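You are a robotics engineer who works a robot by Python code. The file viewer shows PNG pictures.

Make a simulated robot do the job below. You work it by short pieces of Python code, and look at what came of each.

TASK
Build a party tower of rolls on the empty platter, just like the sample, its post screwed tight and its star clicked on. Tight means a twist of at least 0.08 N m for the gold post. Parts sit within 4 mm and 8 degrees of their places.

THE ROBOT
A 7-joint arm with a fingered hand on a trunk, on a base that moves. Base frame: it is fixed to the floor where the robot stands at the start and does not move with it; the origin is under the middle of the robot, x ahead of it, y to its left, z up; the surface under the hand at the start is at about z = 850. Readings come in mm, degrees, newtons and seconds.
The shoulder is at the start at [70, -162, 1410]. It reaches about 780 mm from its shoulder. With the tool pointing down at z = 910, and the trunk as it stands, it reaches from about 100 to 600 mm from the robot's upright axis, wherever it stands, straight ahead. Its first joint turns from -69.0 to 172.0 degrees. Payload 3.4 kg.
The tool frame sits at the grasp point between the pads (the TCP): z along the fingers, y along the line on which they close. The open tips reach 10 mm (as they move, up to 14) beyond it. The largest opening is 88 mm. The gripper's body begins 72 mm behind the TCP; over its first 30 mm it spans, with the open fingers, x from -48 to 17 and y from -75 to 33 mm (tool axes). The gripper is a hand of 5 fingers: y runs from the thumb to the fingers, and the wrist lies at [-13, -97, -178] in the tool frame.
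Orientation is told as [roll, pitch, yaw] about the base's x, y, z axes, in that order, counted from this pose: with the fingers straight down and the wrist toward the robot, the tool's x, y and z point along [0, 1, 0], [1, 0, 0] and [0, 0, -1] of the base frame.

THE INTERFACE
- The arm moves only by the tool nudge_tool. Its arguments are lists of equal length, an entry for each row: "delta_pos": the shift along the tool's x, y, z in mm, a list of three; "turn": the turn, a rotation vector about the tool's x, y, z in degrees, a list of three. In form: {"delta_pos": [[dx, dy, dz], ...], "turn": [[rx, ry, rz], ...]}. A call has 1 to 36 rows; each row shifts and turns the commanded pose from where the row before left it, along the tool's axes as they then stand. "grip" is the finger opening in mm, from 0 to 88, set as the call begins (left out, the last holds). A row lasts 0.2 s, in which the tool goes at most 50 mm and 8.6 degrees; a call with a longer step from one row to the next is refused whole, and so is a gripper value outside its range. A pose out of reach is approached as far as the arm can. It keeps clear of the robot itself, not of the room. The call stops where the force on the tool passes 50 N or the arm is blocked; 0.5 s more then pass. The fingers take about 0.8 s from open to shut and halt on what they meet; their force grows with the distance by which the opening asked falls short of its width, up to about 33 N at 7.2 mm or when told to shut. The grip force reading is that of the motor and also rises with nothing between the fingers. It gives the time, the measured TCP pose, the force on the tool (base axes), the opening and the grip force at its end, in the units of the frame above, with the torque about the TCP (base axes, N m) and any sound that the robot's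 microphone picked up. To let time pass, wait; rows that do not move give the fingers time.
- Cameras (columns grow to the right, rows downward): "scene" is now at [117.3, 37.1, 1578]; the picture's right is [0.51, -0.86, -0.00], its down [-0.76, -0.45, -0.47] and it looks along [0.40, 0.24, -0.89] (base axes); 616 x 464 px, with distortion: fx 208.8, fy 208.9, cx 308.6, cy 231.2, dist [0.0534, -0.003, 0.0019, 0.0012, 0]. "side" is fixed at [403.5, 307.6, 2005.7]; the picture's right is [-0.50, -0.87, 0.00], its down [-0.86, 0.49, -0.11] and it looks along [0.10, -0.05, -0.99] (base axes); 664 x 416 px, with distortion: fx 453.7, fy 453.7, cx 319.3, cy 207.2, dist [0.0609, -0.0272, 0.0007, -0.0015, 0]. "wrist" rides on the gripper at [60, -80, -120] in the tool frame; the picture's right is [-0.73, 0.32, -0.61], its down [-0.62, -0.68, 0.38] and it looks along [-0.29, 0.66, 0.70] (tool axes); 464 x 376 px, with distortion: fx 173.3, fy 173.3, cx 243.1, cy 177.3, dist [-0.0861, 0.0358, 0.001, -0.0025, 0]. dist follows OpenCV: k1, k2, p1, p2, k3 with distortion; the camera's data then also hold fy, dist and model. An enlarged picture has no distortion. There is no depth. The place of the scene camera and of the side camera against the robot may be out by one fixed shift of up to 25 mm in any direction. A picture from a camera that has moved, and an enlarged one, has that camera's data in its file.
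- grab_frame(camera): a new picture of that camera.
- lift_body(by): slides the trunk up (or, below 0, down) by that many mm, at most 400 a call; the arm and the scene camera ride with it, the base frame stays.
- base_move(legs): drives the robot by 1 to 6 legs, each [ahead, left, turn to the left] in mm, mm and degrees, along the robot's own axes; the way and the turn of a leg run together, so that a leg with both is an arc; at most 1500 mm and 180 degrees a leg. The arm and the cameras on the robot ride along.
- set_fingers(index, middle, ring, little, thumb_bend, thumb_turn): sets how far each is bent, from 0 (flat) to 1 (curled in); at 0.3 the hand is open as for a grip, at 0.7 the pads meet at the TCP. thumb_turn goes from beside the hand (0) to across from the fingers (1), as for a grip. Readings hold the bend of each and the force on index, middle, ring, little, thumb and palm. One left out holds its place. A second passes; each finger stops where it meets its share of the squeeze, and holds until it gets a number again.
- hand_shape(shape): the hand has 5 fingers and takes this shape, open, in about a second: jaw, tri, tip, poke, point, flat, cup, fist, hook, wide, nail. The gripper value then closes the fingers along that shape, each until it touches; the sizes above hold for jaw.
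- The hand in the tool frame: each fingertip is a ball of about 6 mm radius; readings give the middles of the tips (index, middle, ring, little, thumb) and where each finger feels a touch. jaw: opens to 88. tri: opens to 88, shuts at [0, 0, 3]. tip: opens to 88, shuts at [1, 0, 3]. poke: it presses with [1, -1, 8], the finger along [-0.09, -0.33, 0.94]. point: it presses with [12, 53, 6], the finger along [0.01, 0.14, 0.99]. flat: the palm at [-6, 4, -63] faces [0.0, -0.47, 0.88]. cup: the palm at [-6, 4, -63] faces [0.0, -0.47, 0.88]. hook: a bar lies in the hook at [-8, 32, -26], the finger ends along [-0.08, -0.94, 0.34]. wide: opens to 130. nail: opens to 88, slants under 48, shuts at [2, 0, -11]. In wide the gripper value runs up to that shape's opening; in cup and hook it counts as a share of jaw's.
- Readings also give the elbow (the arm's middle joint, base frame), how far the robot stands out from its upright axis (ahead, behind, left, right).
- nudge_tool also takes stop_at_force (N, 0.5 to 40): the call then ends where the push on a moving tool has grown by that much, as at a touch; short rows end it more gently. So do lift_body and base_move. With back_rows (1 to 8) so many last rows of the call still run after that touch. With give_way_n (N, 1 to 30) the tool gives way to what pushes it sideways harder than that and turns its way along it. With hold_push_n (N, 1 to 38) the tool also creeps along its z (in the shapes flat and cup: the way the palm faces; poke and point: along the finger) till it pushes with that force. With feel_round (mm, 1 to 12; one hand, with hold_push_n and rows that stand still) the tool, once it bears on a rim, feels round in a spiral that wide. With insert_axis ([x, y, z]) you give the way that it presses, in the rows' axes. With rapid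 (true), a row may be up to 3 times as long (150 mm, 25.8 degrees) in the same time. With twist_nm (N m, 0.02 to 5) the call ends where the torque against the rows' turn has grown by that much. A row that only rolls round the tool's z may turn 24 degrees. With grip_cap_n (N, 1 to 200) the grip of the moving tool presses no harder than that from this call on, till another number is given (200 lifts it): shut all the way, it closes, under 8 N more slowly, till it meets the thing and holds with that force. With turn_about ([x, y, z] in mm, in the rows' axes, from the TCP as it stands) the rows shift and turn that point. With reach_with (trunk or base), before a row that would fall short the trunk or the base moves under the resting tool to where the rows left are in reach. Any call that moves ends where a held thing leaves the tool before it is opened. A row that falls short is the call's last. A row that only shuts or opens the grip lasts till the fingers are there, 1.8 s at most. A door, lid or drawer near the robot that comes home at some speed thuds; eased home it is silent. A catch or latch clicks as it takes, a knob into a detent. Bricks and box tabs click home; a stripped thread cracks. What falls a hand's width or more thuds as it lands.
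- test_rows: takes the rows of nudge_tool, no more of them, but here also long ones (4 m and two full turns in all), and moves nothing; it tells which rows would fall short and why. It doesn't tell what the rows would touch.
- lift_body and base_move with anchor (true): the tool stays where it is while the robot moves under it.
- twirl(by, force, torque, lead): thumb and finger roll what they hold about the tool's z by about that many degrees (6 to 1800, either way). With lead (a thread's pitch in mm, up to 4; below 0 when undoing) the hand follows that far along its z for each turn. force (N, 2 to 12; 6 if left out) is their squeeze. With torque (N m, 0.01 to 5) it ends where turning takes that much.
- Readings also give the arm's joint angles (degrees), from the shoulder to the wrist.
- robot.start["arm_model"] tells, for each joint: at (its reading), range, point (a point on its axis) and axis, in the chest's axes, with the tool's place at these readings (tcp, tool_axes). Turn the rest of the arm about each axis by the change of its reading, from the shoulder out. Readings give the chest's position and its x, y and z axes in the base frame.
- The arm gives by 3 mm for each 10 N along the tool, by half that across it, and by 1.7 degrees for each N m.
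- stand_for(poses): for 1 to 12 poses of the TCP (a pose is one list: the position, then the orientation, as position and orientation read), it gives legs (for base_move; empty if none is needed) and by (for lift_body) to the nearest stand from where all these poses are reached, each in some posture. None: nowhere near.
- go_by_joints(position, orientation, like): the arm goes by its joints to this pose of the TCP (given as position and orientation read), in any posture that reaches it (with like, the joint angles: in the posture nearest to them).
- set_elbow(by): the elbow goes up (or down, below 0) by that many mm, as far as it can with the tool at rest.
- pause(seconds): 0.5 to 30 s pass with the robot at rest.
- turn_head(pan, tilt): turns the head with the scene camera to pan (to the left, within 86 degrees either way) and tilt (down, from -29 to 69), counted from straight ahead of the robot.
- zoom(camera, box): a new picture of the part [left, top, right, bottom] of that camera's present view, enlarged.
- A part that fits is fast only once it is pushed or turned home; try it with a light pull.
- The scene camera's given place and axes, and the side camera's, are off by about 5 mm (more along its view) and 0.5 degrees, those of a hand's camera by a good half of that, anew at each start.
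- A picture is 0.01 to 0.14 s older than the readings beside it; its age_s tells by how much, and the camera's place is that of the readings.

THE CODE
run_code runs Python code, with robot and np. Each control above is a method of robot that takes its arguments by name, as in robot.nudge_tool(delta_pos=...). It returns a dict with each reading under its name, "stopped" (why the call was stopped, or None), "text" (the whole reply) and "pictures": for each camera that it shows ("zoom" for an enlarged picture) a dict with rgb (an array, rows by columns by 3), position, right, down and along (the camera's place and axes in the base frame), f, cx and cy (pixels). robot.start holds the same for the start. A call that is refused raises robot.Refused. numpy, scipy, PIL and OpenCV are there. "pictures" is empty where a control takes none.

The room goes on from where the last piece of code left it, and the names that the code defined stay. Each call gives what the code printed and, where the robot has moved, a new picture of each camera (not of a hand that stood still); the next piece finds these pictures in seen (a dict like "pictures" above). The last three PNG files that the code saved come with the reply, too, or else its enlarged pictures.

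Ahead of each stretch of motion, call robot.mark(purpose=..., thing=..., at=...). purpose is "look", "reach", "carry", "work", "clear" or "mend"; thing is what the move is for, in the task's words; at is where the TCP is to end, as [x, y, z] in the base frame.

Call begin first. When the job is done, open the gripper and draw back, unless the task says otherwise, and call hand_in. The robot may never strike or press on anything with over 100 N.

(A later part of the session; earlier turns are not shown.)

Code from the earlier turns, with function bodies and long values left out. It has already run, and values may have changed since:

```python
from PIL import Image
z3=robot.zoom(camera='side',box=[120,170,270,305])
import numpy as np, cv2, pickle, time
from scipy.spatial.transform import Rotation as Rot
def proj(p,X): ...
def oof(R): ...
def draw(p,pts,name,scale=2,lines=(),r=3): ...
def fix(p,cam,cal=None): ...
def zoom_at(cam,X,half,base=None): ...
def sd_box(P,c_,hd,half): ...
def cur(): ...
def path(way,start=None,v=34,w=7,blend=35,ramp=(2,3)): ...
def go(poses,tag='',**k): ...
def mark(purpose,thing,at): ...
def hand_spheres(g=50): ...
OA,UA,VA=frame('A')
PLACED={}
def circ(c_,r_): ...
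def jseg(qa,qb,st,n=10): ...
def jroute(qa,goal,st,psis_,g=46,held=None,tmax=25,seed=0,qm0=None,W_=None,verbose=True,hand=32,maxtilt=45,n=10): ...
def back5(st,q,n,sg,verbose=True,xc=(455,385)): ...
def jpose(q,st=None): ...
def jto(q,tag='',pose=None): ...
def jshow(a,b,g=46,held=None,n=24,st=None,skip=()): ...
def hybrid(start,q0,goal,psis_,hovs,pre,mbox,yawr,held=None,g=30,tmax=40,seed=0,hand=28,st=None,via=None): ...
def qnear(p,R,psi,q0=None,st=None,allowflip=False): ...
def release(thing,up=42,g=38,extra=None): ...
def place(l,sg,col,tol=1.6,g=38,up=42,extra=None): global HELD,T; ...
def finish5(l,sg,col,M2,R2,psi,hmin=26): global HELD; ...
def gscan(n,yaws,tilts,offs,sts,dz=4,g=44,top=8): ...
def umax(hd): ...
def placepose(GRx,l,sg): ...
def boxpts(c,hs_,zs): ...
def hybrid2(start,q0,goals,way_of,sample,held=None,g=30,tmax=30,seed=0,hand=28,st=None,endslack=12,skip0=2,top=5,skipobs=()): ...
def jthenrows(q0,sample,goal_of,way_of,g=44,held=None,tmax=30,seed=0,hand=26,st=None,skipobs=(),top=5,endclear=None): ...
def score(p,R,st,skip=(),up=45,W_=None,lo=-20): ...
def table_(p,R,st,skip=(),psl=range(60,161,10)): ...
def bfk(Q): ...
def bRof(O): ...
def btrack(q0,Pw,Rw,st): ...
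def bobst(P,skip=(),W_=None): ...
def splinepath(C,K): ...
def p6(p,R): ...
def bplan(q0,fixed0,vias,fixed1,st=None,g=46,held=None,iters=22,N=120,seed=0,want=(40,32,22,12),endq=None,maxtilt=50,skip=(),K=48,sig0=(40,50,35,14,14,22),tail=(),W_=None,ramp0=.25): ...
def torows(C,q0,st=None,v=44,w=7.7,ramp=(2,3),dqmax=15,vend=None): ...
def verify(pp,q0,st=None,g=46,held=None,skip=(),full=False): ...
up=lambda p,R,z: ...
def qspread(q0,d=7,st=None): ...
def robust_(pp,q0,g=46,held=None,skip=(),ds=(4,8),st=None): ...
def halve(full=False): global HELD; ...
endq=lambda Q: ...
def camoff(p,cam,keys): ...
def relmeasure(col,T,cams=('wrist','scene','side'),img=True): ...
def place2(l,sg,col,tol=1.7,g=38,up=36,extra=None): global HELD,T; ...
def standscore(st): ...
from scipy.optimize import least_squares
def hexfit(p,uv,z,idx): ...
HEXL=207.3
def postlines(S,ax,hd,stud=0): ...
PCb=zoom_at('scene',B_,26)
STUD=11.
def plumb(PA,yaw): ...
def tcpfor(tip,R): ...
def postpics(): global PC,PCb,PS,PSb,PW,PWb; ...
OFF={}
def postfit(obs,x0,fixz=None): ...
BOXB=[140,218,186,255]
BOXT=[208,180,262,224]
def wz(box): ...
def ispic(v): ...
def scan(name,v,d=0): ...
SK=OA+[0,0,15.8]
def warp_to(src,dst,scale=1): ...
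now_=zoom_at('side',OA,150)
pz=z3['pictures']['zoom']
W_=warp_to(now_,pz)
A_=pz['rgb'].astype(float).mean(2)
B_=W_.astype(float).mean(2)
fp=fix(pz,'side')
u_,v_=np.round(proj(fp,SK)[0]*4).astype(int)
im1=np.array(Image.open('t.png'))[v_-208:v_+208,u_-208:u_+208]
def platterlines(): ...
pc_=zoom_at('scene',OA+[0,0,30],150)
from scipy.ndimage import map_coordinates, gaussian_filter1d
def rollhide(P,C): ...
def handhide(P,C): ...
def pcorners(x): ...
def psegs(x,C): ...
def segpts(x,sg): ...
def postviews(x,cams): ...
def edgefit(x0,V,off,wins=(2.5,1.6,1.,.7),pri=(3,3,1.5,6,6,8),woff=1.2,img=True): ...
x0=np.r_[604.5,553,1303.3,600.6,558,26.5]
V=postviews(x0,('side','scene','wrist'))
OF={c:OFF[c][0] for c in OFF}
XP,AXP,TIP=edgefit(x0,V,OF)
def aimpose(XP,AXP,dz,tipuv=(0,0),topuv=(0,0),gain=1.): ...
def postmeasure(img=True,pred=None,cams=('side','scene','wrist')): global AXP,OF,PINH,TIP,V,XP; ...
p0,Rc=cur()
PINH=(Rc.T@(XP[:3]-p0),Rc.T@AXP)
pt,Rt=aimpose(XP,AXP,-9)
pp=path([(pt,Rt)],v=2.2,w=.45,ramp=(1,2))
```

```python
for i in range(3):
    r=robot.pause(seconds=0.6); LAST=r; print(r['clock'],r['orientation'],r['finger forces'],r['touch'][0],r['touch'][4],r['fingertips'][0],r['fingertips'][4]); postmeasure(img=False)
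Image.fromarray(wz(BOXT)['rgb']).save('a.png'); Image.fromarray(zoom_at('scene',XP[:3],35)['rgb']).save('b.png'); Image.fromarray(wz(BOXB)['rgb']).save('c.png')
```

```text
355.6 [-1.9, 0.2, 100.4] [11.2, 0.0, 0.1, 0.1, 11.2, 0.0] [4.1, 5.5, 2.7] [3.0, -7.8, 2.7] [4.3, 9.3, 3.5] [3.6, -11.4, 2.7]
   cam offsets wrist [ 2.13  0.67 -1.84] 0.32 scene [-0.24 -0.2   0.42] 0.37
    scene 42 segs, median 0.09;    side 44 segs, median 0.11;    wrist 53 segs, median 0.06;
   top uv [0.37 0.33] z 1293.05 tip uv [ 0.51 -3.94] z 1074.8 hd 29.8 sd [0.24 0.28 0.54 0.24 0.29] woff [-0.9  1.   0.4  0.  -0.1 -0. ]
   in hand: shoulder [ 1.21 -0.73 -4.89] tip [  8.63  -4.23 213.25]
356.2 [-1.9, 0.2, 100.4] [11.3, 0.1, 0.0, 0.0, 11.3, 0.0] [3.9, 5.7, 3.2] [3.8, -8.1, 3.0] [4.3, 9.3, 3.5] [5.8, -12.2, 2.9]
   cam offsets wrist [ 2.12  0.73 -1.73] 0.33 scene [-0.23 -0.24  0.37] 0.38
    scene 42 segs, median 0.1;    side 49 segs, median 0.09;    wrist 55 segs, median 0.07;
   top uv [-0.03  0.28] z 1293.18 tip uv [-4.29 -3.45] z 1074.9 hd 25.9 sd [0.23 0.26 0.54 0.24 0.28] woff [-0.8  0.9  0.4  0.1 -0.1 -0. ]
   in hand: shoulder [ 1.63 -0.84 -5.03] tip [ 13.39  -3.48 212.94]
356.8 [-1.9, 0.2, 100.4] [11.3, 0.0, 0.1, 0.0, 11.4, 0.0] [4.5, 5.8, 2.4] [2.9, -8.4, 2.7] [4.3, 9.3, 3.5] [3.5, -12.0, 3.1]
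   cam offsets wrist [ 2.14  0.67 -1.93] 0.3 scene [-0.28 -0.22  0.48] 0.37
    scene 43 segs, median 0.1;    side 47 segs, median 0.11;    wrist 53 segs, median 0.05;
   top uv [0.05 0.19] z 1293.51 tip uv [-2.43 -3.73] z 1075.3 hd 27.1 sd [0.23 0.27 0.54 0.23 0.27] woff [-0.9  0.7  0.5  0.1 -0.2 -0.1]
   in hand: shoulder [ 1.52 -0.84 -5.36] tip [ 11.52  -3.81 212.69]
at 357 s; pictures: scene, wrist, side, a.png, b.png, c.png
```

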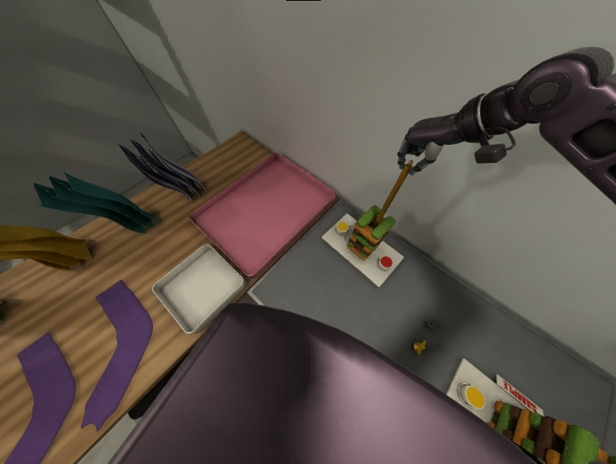

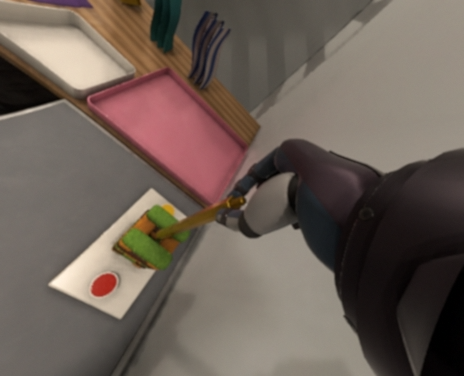

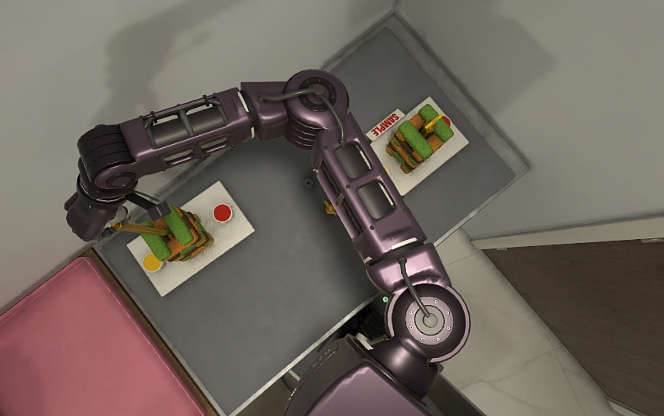

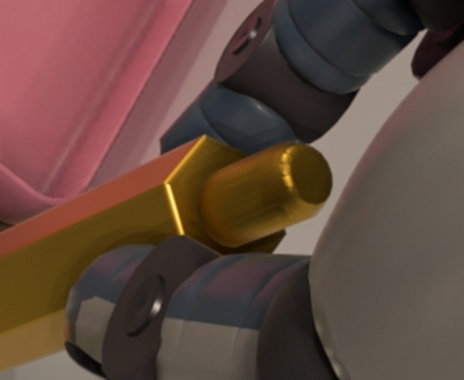

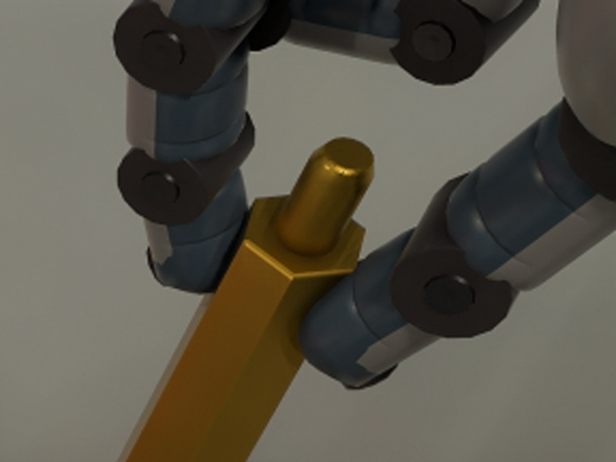

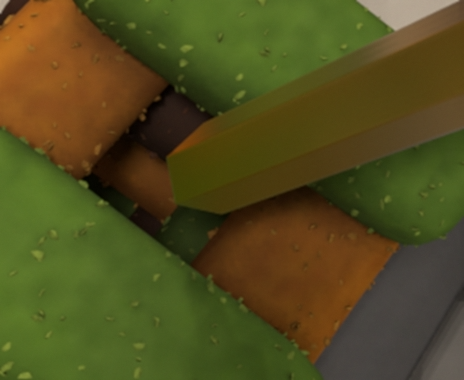

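```python
import io,contextlib
SER=[(355.0,-.82,-5.18,34.8),(355.6,.51,-3.94,29.8),(356.2,-4.29,-3.45,25.9),(356.8,-2.43,-3.73,27.1)]
def quiet(f,*a,**k):
    with contextlib.redirect_stdout(io.StringIO()): return f(*a,**k)
uvof=lambda X:np.round((np.array(X)[:2]-OA[:2])@np.c_[UA,VA][:2],2)
def sample(dt=.5):
    global LAST
    r=robot.pause(seconds=dt); LAST=r; p0,Rc=cur(); global XP,AXP,TIP
    V=postviews(XP,('side','wrist')); XP,AXP,TIP=quiet(edgefit,XP,V,OF,wins=(4,2.5,1.4,.8),pri=(1,1,.5,6,6,8),img=False); SER.append((r['clock'],*uvof(TIP),XP[5])); print(r['clock'],'top',uvof(XP),round(XP[2],1),'tip',uvof(TIP),'hd',round(XP[5],1),r['finger forces'][0])
for i in range(6): sample(.5)
```

```text
357.3 top [-0.07  0.22] 1293.6 tip [-1.51 -3.52] hd 27.4 11.3
357.8 top [-0.11  0.16] 1293.7 tip [-1.69 -3.61] hd 27.3 11.5
358.3 top [-0.02  0.14] 1293.8 tip [-2.3  -3.58] hd 27.4 11.4
358.8 top [0.72 0.28] 1293.9 tip [ 1.52 -6.09] hd 36.0 11.6
359.3 top [0.55 0.32] 1293.9 tip [ 0.76 -5.53] hd 34.4 11.5
359.8 top [0.58 0.35] 1293.9 tip [ 0.96 -5.44] hd 34.3 11.5
at 360 s; pictures: scene, wrist, side, 1300_zoom.png, 1302_zoom.png, 1303_zoom.png
```

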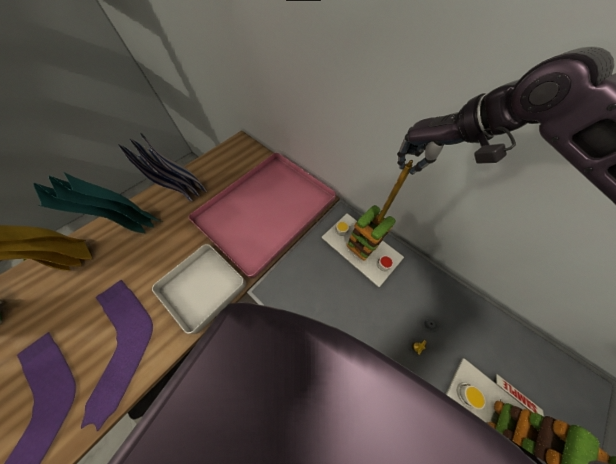

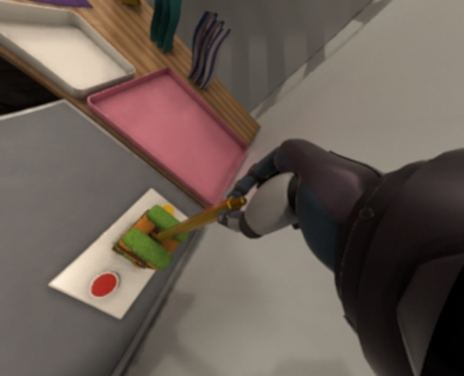

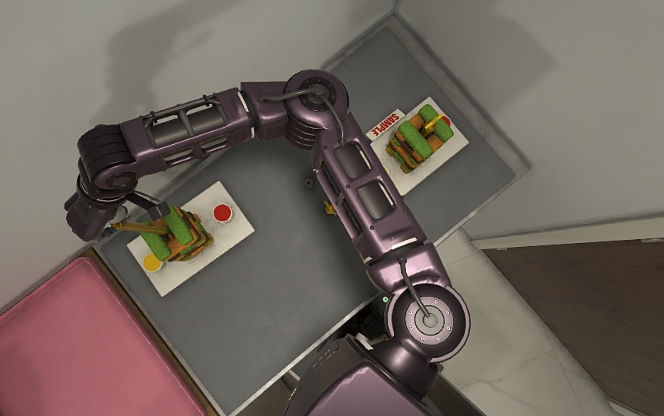

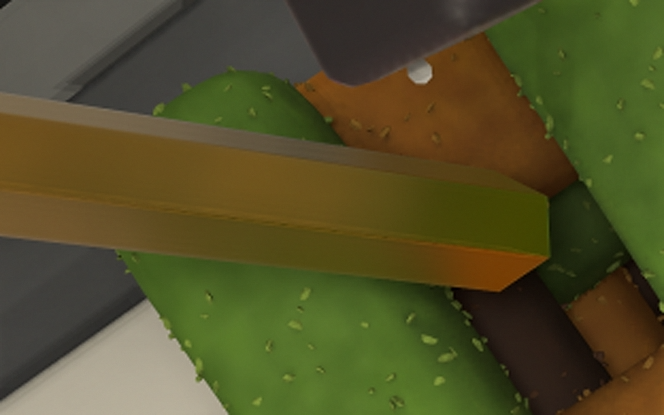

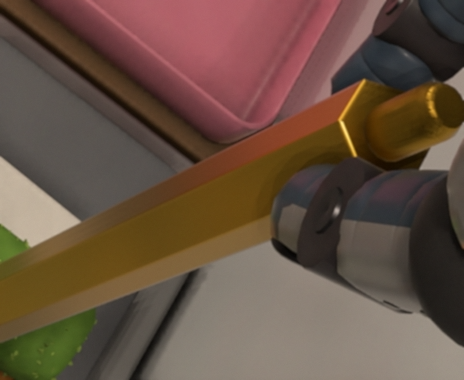

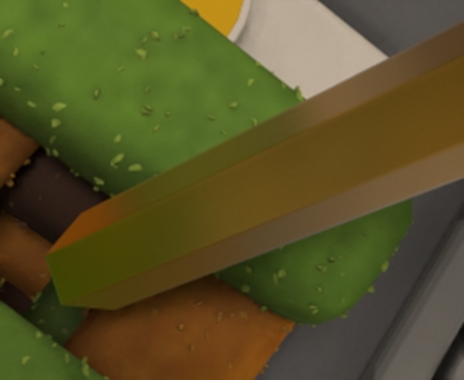

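```python
def mk(topuv,tipuv,z):
    S=np.r_[OA[:2]+topuv[0]*UA[:2]+topuv[1]*VA[:2],z]; ax=np.r_[(topuv[0]-tipuv[0])*UA[:2]+(topuv[1]-tipuv[1])*VA[:2],HEXL+STUD]; return S,ax/np.linalg.norm(ax)
S_,ax_=mk((.25,.25),(-.45,-4.55),1293.8)
pt,Rt=aimpose(S_,ax_,-9,gain=.75); print(pt,oof(Rt))
pp=path([(pt,Rt)],v=2.2,w=.25,ramp=(1,2)); print(len(pp))
p0,Rc=cur(); PINH=(Rc.T@(S_-p0),Rc.T@ax_); XP[5]=31
r=go(pp+[pp[-1]]*2,'aim'); postmeasure(img=False)
for i in range(2): sample(.5)
```

```text
[ 608.98  556.62 1279.22] [ -2.11  -0.73 100.4 ]
6
aim t 361.5 p [609.7, 557.6, 1277.7] o [-2.0, -0.7, 100.4] F [0.7, 0.0, -1.3] gap 7.4 gf 12.1 ff [10.8, 0.0, 0.0, 0.0, 10.8, 0.0] | q [80.1, 29.2, -73.8, 94.6, 91.4, -65.3, -18.3] psi 79.0 stand [ 148.2  357.8   20.5 1447.4]  
   extra {'mean force': [-0.32, -0.07, -1.04], 'touch': [[4.1, 6.0, 3.2], None, None, None, [2.8, -8.9, 3.0]], "joints allow a turn about the tool's z of": [160.0, -50.0]}
   cam offsets wrist [ 1.33  0.07 -0.97] 0.3 scene [-0.4  -0.01  0.63] 0.4
    scene 43 segs, median 0.12;    side 51 segs, median 0.11;    wrist 53 segs, median 0.07;
   top uv [ 0.69 -0.17] z 1283.31 tip uv [-1.72  2.25] z 1065.0 hd 30.3 sd [0.26 0.28 0.56 0.27 0.3 ] woff [-0.2  1.1  0.5  0.1 -0.2 -0. ]
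   in hand: shoulder [ 1.53 -1.86 -5.69] tip [ 11.37  -1.93 212.38]
362.0 top [1.15 0.5 ] 1283.4 tip [-1.04  2.68] hd 30.4 10.9
362.5 top [1.23 0.62] 1283.5 tip [-0.9   2.67] hd 30.4 10.8
at 363 s; pictures: scene, wrist, side, 1329_zoom.png, 1331_zoom.png, 1332_zoom.png
```

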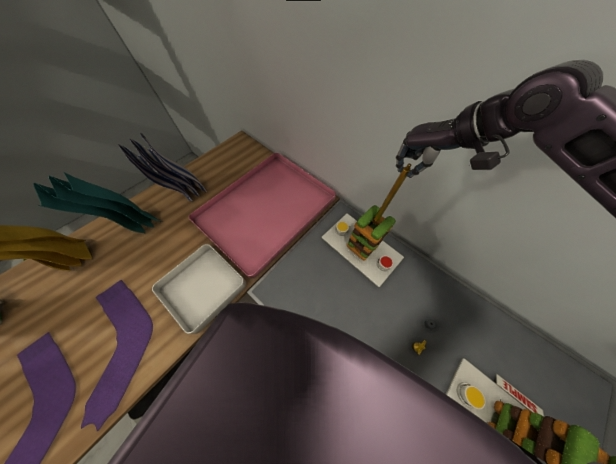

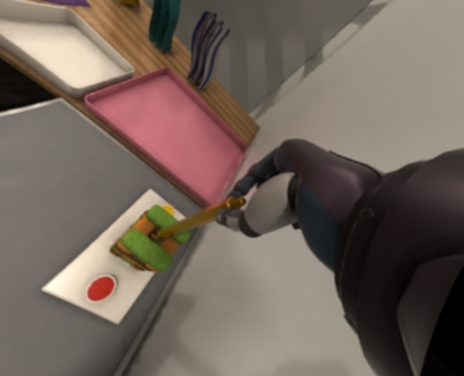

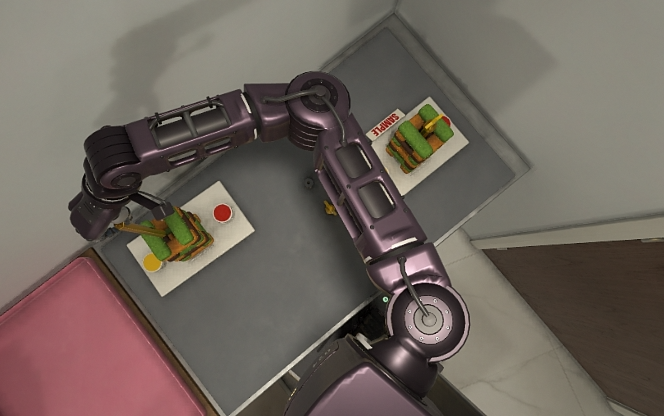

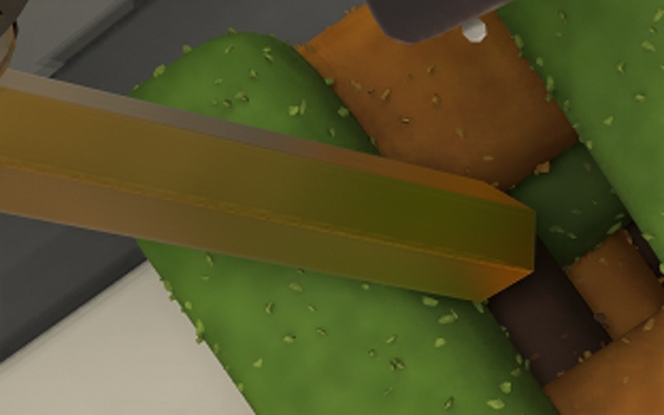

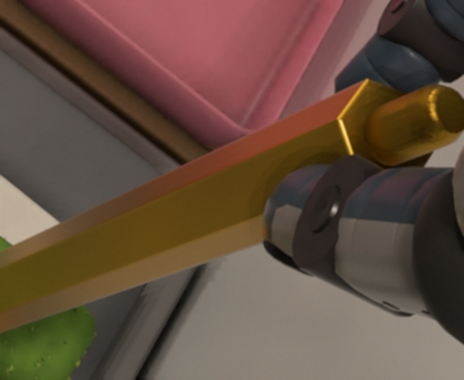

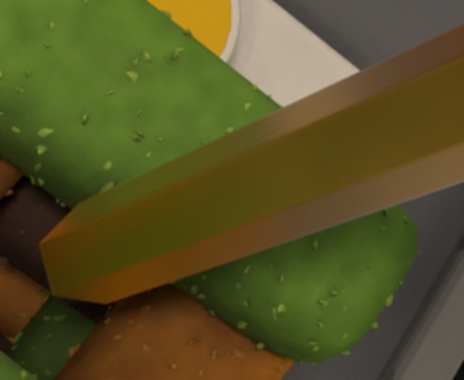

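```python
def descend(top,tip,z,dz,gain=.4,v=5,F=2.5,tipgoal=(0,0)):
    """rotate part of the lean away, translate so that the tip ends at tipgoal"""
    global PINH
    S_,ax_=mk(top,tip,z); p0,Rc=cur(); PINH=(Rc.T@(S_-p0),Rc.T@ax_)
    D=Rot.from_rotvec(np.cross(ax_,[0,0,1.])*gain).as_matrix(); Rt=D@Rc; tp=np.r_[OA[:2]+tipgoal[0]*UA[:2]+tipgoal[1]*VA[:2],z+dz-HEXL-STUD]
    pt=tp-Rt@(PINH[0]-PINH[1]*(HEXL+STUD)); first=min(14,abs(dz)*.5)
    pp=path([(np.r_[pt[:2],p0[2]-first],Rt),(pt,Rt)],v=v,w=.3,blend=5,ramp=(2,2)); print('to',pt,oof(Rt),len(pp))
    return go(pp,'down',stop_at_force=F)
r=descend((.9,.1),(-1.3,2.4),1283.4,-55,gain=.3,tipgoal=(0,.4)); postmeasure()
```

```text
to [ 610.49  556.55 1222.69] [ -2.16  -0.51 100.4 ] 14
down t 365.9 p [610.1, 556.8, 1224.4] o [-2.1, -0.6, 100.4] F [-0.8, 1.1, -0.3] gap 7.4 gf 11.8 ff [10.7, 0.1, 0.1, 0.0, 10.8, 0.0] | q [74.1, 29.4, -75.7, 93.9, 87.1, -60.8, -20.8] psi 79.0 stand [ 148.2  357.9   20.5 1447.4]  
   extra {'touch': [[4.1, 5.5, 3.8], None, None, None, [2.6, -8.4, 2.6]], "joints allow a turn about the tool's z of": [170.0, -60.0]}
   cam offsets wrist [ 1.9   1.37 -1.59] 0.3 scene [-0.44  0.02  0.63] 0.4
    scene 41 segs, median 0.09;    side 49 segs, median 0.06;    wrist 48 segs, median 0.07;
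   top uv [ 0.52 -1.03] z 1230.11 tip uv [-1.69  1.15] z 1011.8 hd 30.4 sd [0.24 0.27 0.59 0.27 0.3 ] woff [-0.5  1.   0.6  0.  -0.1 -0. ]
   in hand: shoulder [ 2.   -1.86 -5.81] tip [ 12.04  -1.8  212.26]
at 366 s; pictures: scene, wrist, side, t.png, a.png
```

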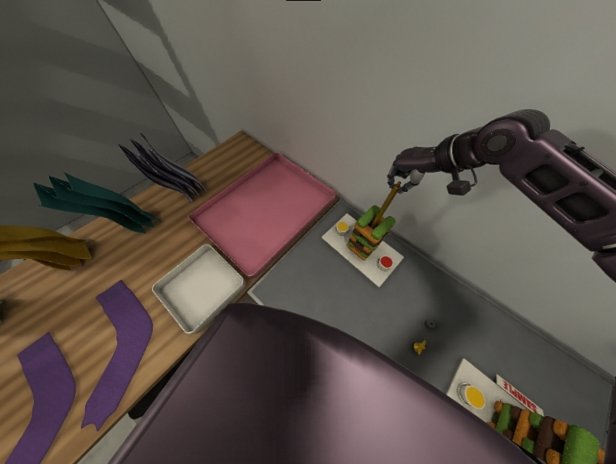

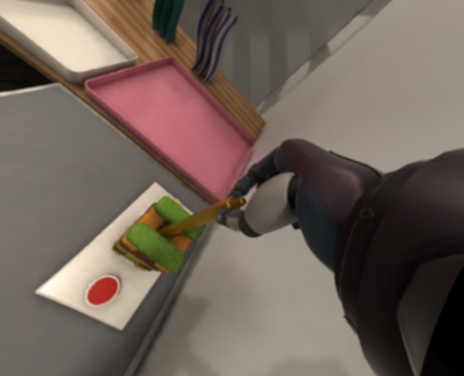

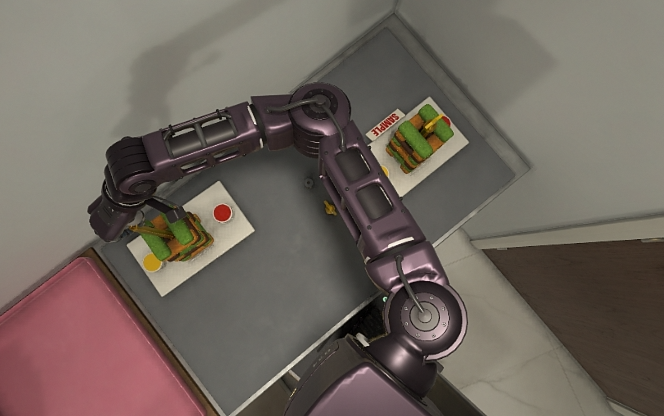

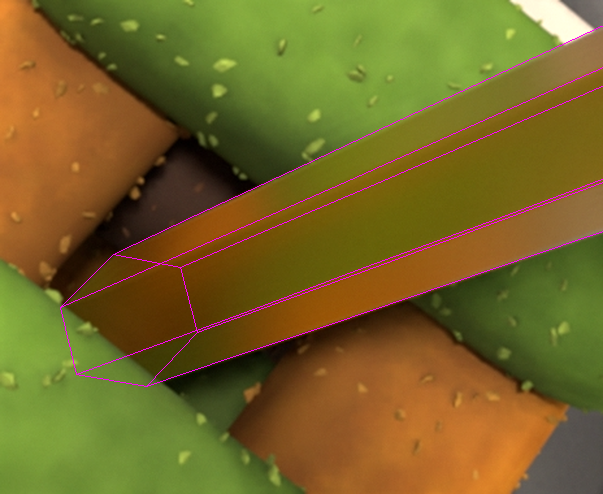

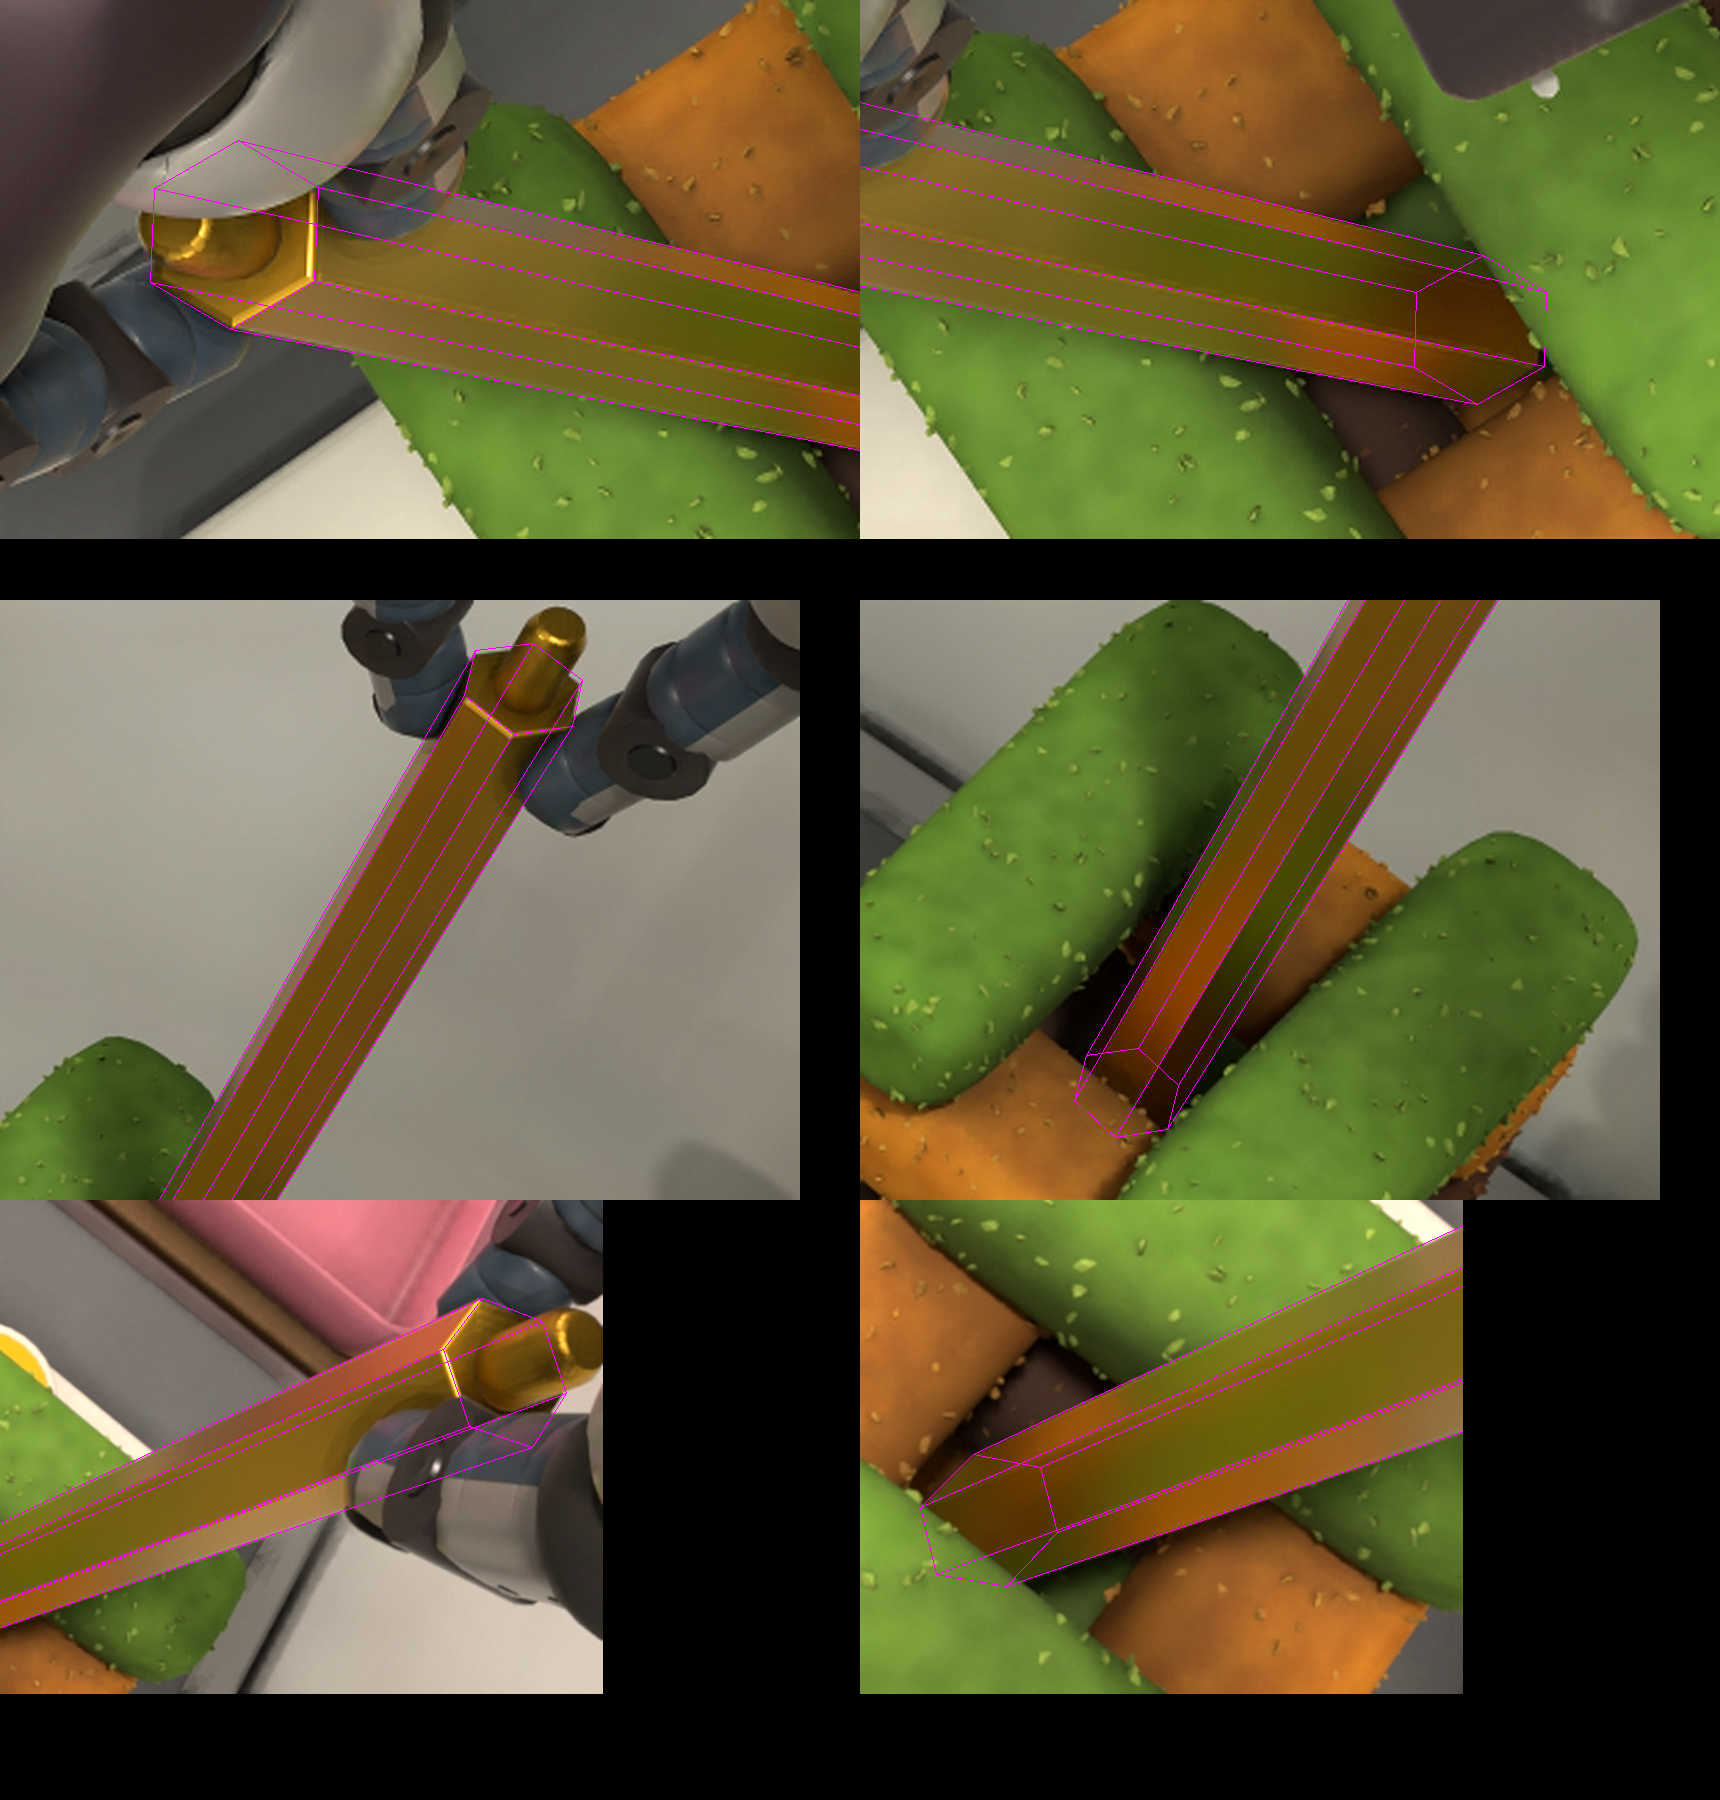

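```python
r=descend((.5,-1.0),(-1.7,1.15),1230.1,-80,gain=.5,tipgoal=(0,0)); postmeasure()
```

```text
to [ 610.74  556.76 1144.4 ] [ -2.37  -0.3  100.4 ] 19
down t 370.0 p [610.9, 557.9, 1143.4] o [-2.2, -0.4, 100.4] F [0.5, 0.9, -1.6] gap 7.4 gf 12.1 ff [11.0, 0.1, 0.1, 0.0, 11.1, 0.1] | q [66.5, 27.9, -79.5, 88.6, 82.7, -53.3, -26.2] psi 80.0 stand [ 148.2  357.9   20.5 1447.9]  
   extra {'touch': [[3.8, 5.7, 3.4], None, None, None, [3.3, -8.4, 2.8]], "joints allow a turn about the tool's z of": [170.0, -60.0]}
   cam offsets wrist [ 1.13  1.52 -2.02] 0.36 scene [-0.46  0.14  0.52] 0.42
    scene 34 segs, median 0.04;    side 29 segs, median 0.05;    wrist 27 segs, median 0.11;
   top uv [ 1.96 -0.16] z 1149.44 tip uv [-1.18  0.97] z 931.2 hd 31.6 sd [0.27 0.3  0.73 0.47 0.44] woff [ 0.2  1.   0.3  0.  -0.2 -0. ]
   in hand: shoulder [ 1.47 -2.05 -6.11] tip [ 12.88  -2.21 211.89]
at 370 s; pictures: scene, wrist, side, t.png, a.png
```

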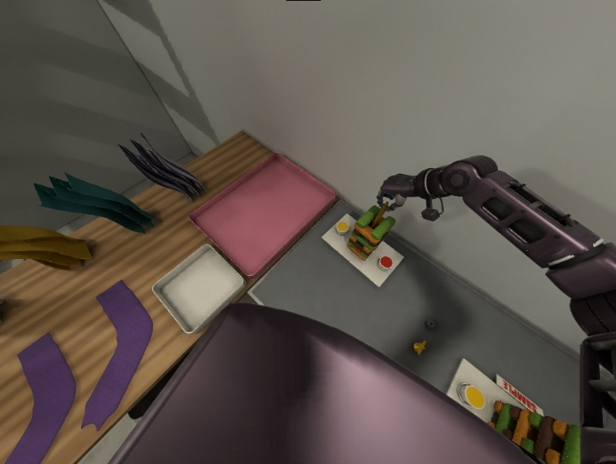

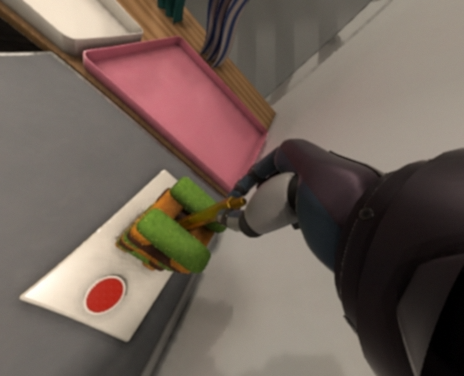

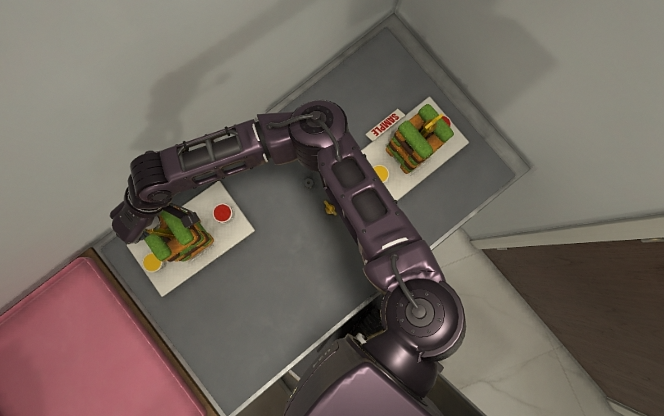

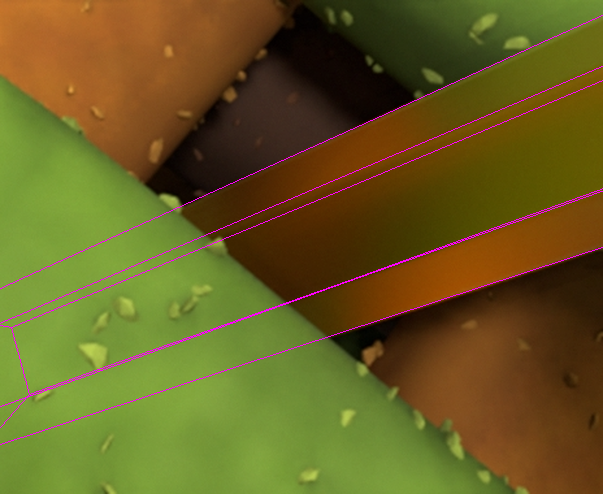

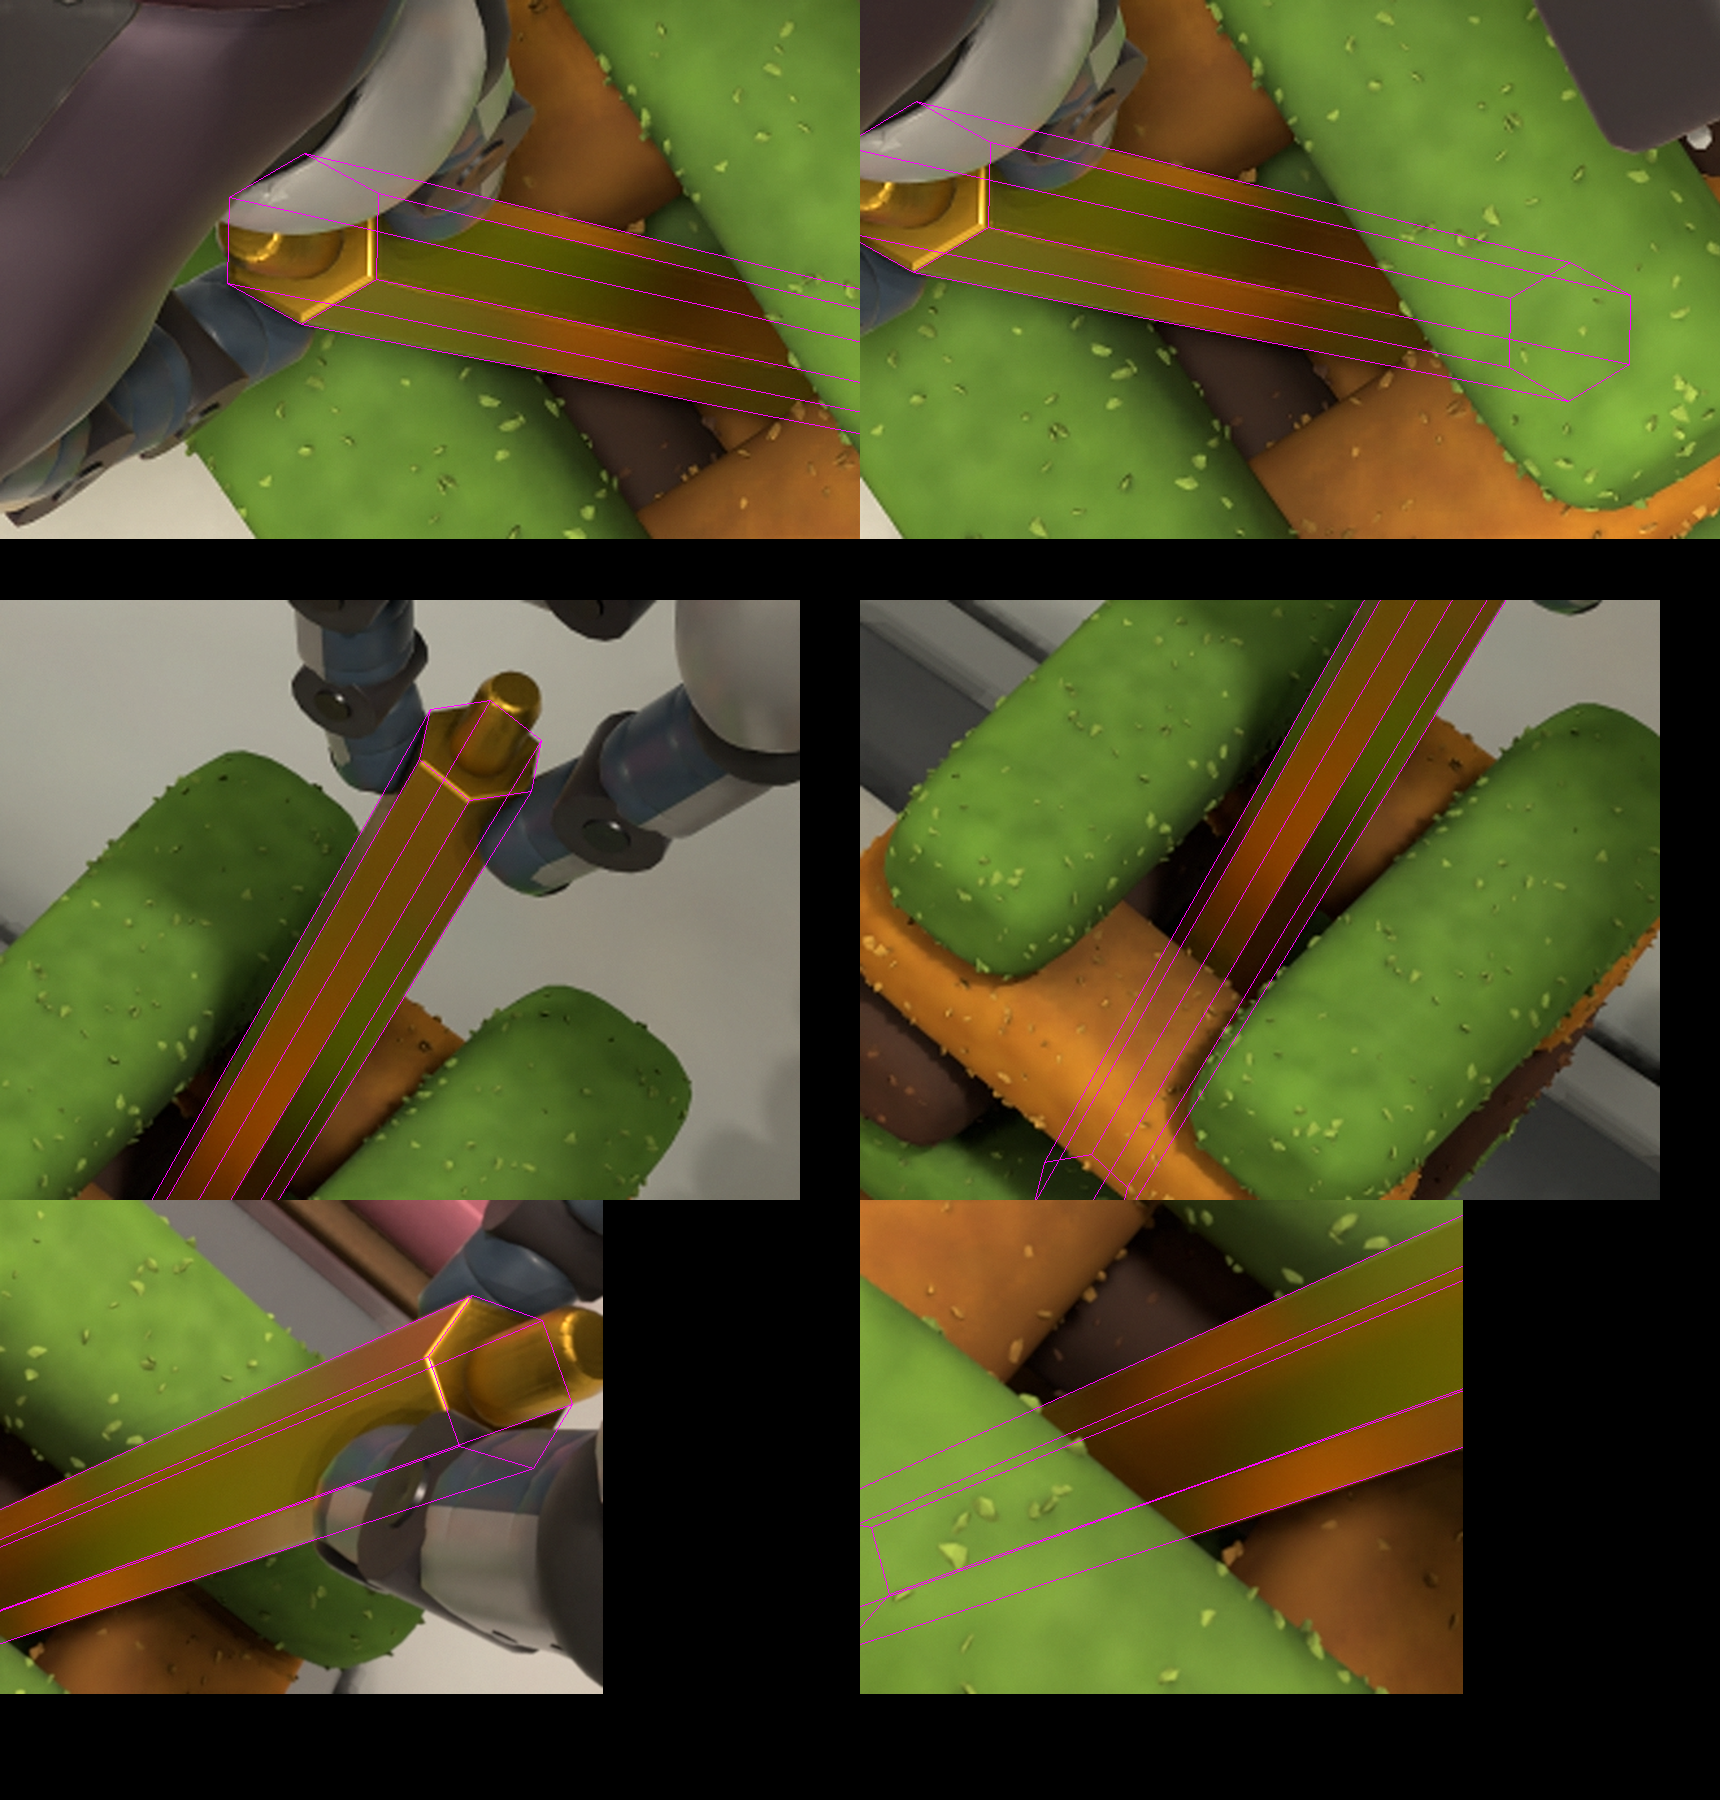

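```python
pf=fix(PCb,'scene'); Bc=np.r_[600.9,557.8,1095.4]; axx=np.r_[3.9,-5,HEXL]/HEXL
L=postlines(Bc+axx*HEXL,axx,26.5)
q_=dict(pf); q_['rgb']=np.clip(PCb['rgb']*1.9,0,255).astype('uint8')
draw(q_,[],'t.png',8,[L[1]]+[circ(Bc-axx*L_,2.2) for L_ in(9,11,13)]); u_,v_=np.round(proj(pf,Bc-axx*5)[0]*8).astype(int)
a_=np.array(Image.open('t.png'))[v_-400:v_+400,u_-400:u_+400]
draw(q_,[],'t.png',8,[]); b_=np.array(Image.open('t.png'))[v_-400:v_+400,u_-400:u_+400]
Image.fromarray(np.hstack([a_,b_])).save('t.png')
```

```text
at 370 s; pictures: t.png
```

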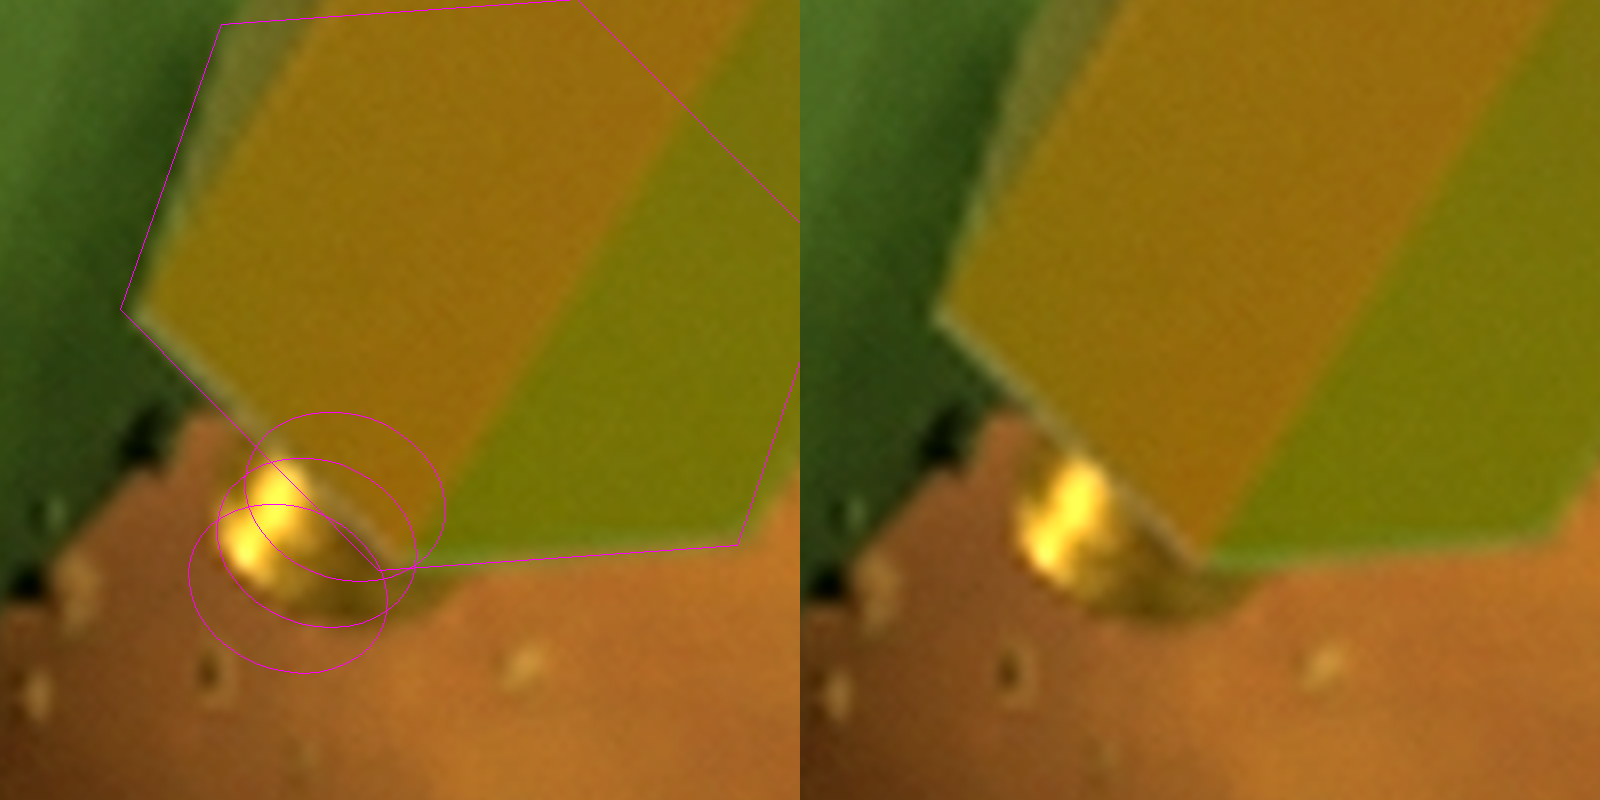

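```python
STUD=10.2
r=descend((1.9,-.2),(-1.1,.95),1149.4,-40.5,gain=.3,tipgoal=(0,0)); postmeasure()
```

```text
to [ 611.19  557.31 1102.89] [ -2.43  -0.29 100.4 ] 11
down t 372.7 p [612.2, 557.6, 1102.4] o [-2.9, -0.4, 100.4] F [-0.1, -0.2, -1.6] gap 7.4 gf 11.7 ff [11.1, 0.1, 0.1, 0.0, 11.1, 0.1] | q [62.3, 26.7, -80.4, 84.8, 80.7, -49.6, -29.9] psi 79.0 stand [ 148.1  358.    20.5 1447.9]  
   extra {'touch': [[3.9, 6.3, 3.4], None, None, None, [3.0, -7.6, 3.0]], "joints allow a turn about the tool's z of": [70.0, -60.0]}
   cam offsets wrist [ 0.81  1.84 -1.08] 0.41 scene [-0.12  0.01  0.01] 0.37
    scene 22 segs, median 0.01;    side 18 segs, median 0.04;    wrist 15 segs, median 0.06;
   top uv [ 2.16 -0.82] z 1108.68 tip uv [ 2.92 -0.04] z 891.2 hd 31.8 sd [0.29 0.31 0.76 0.82 0.76] woff [-0.4  0.1  0.2  0.  -0.1 -0. ]
   in hand: shoulder [ 2.45 -2.2  -6.42] tip [ 12.64  -2.99 210.84]
at 373 s; pictures: scene, wrist, side, t.png, a.png
```

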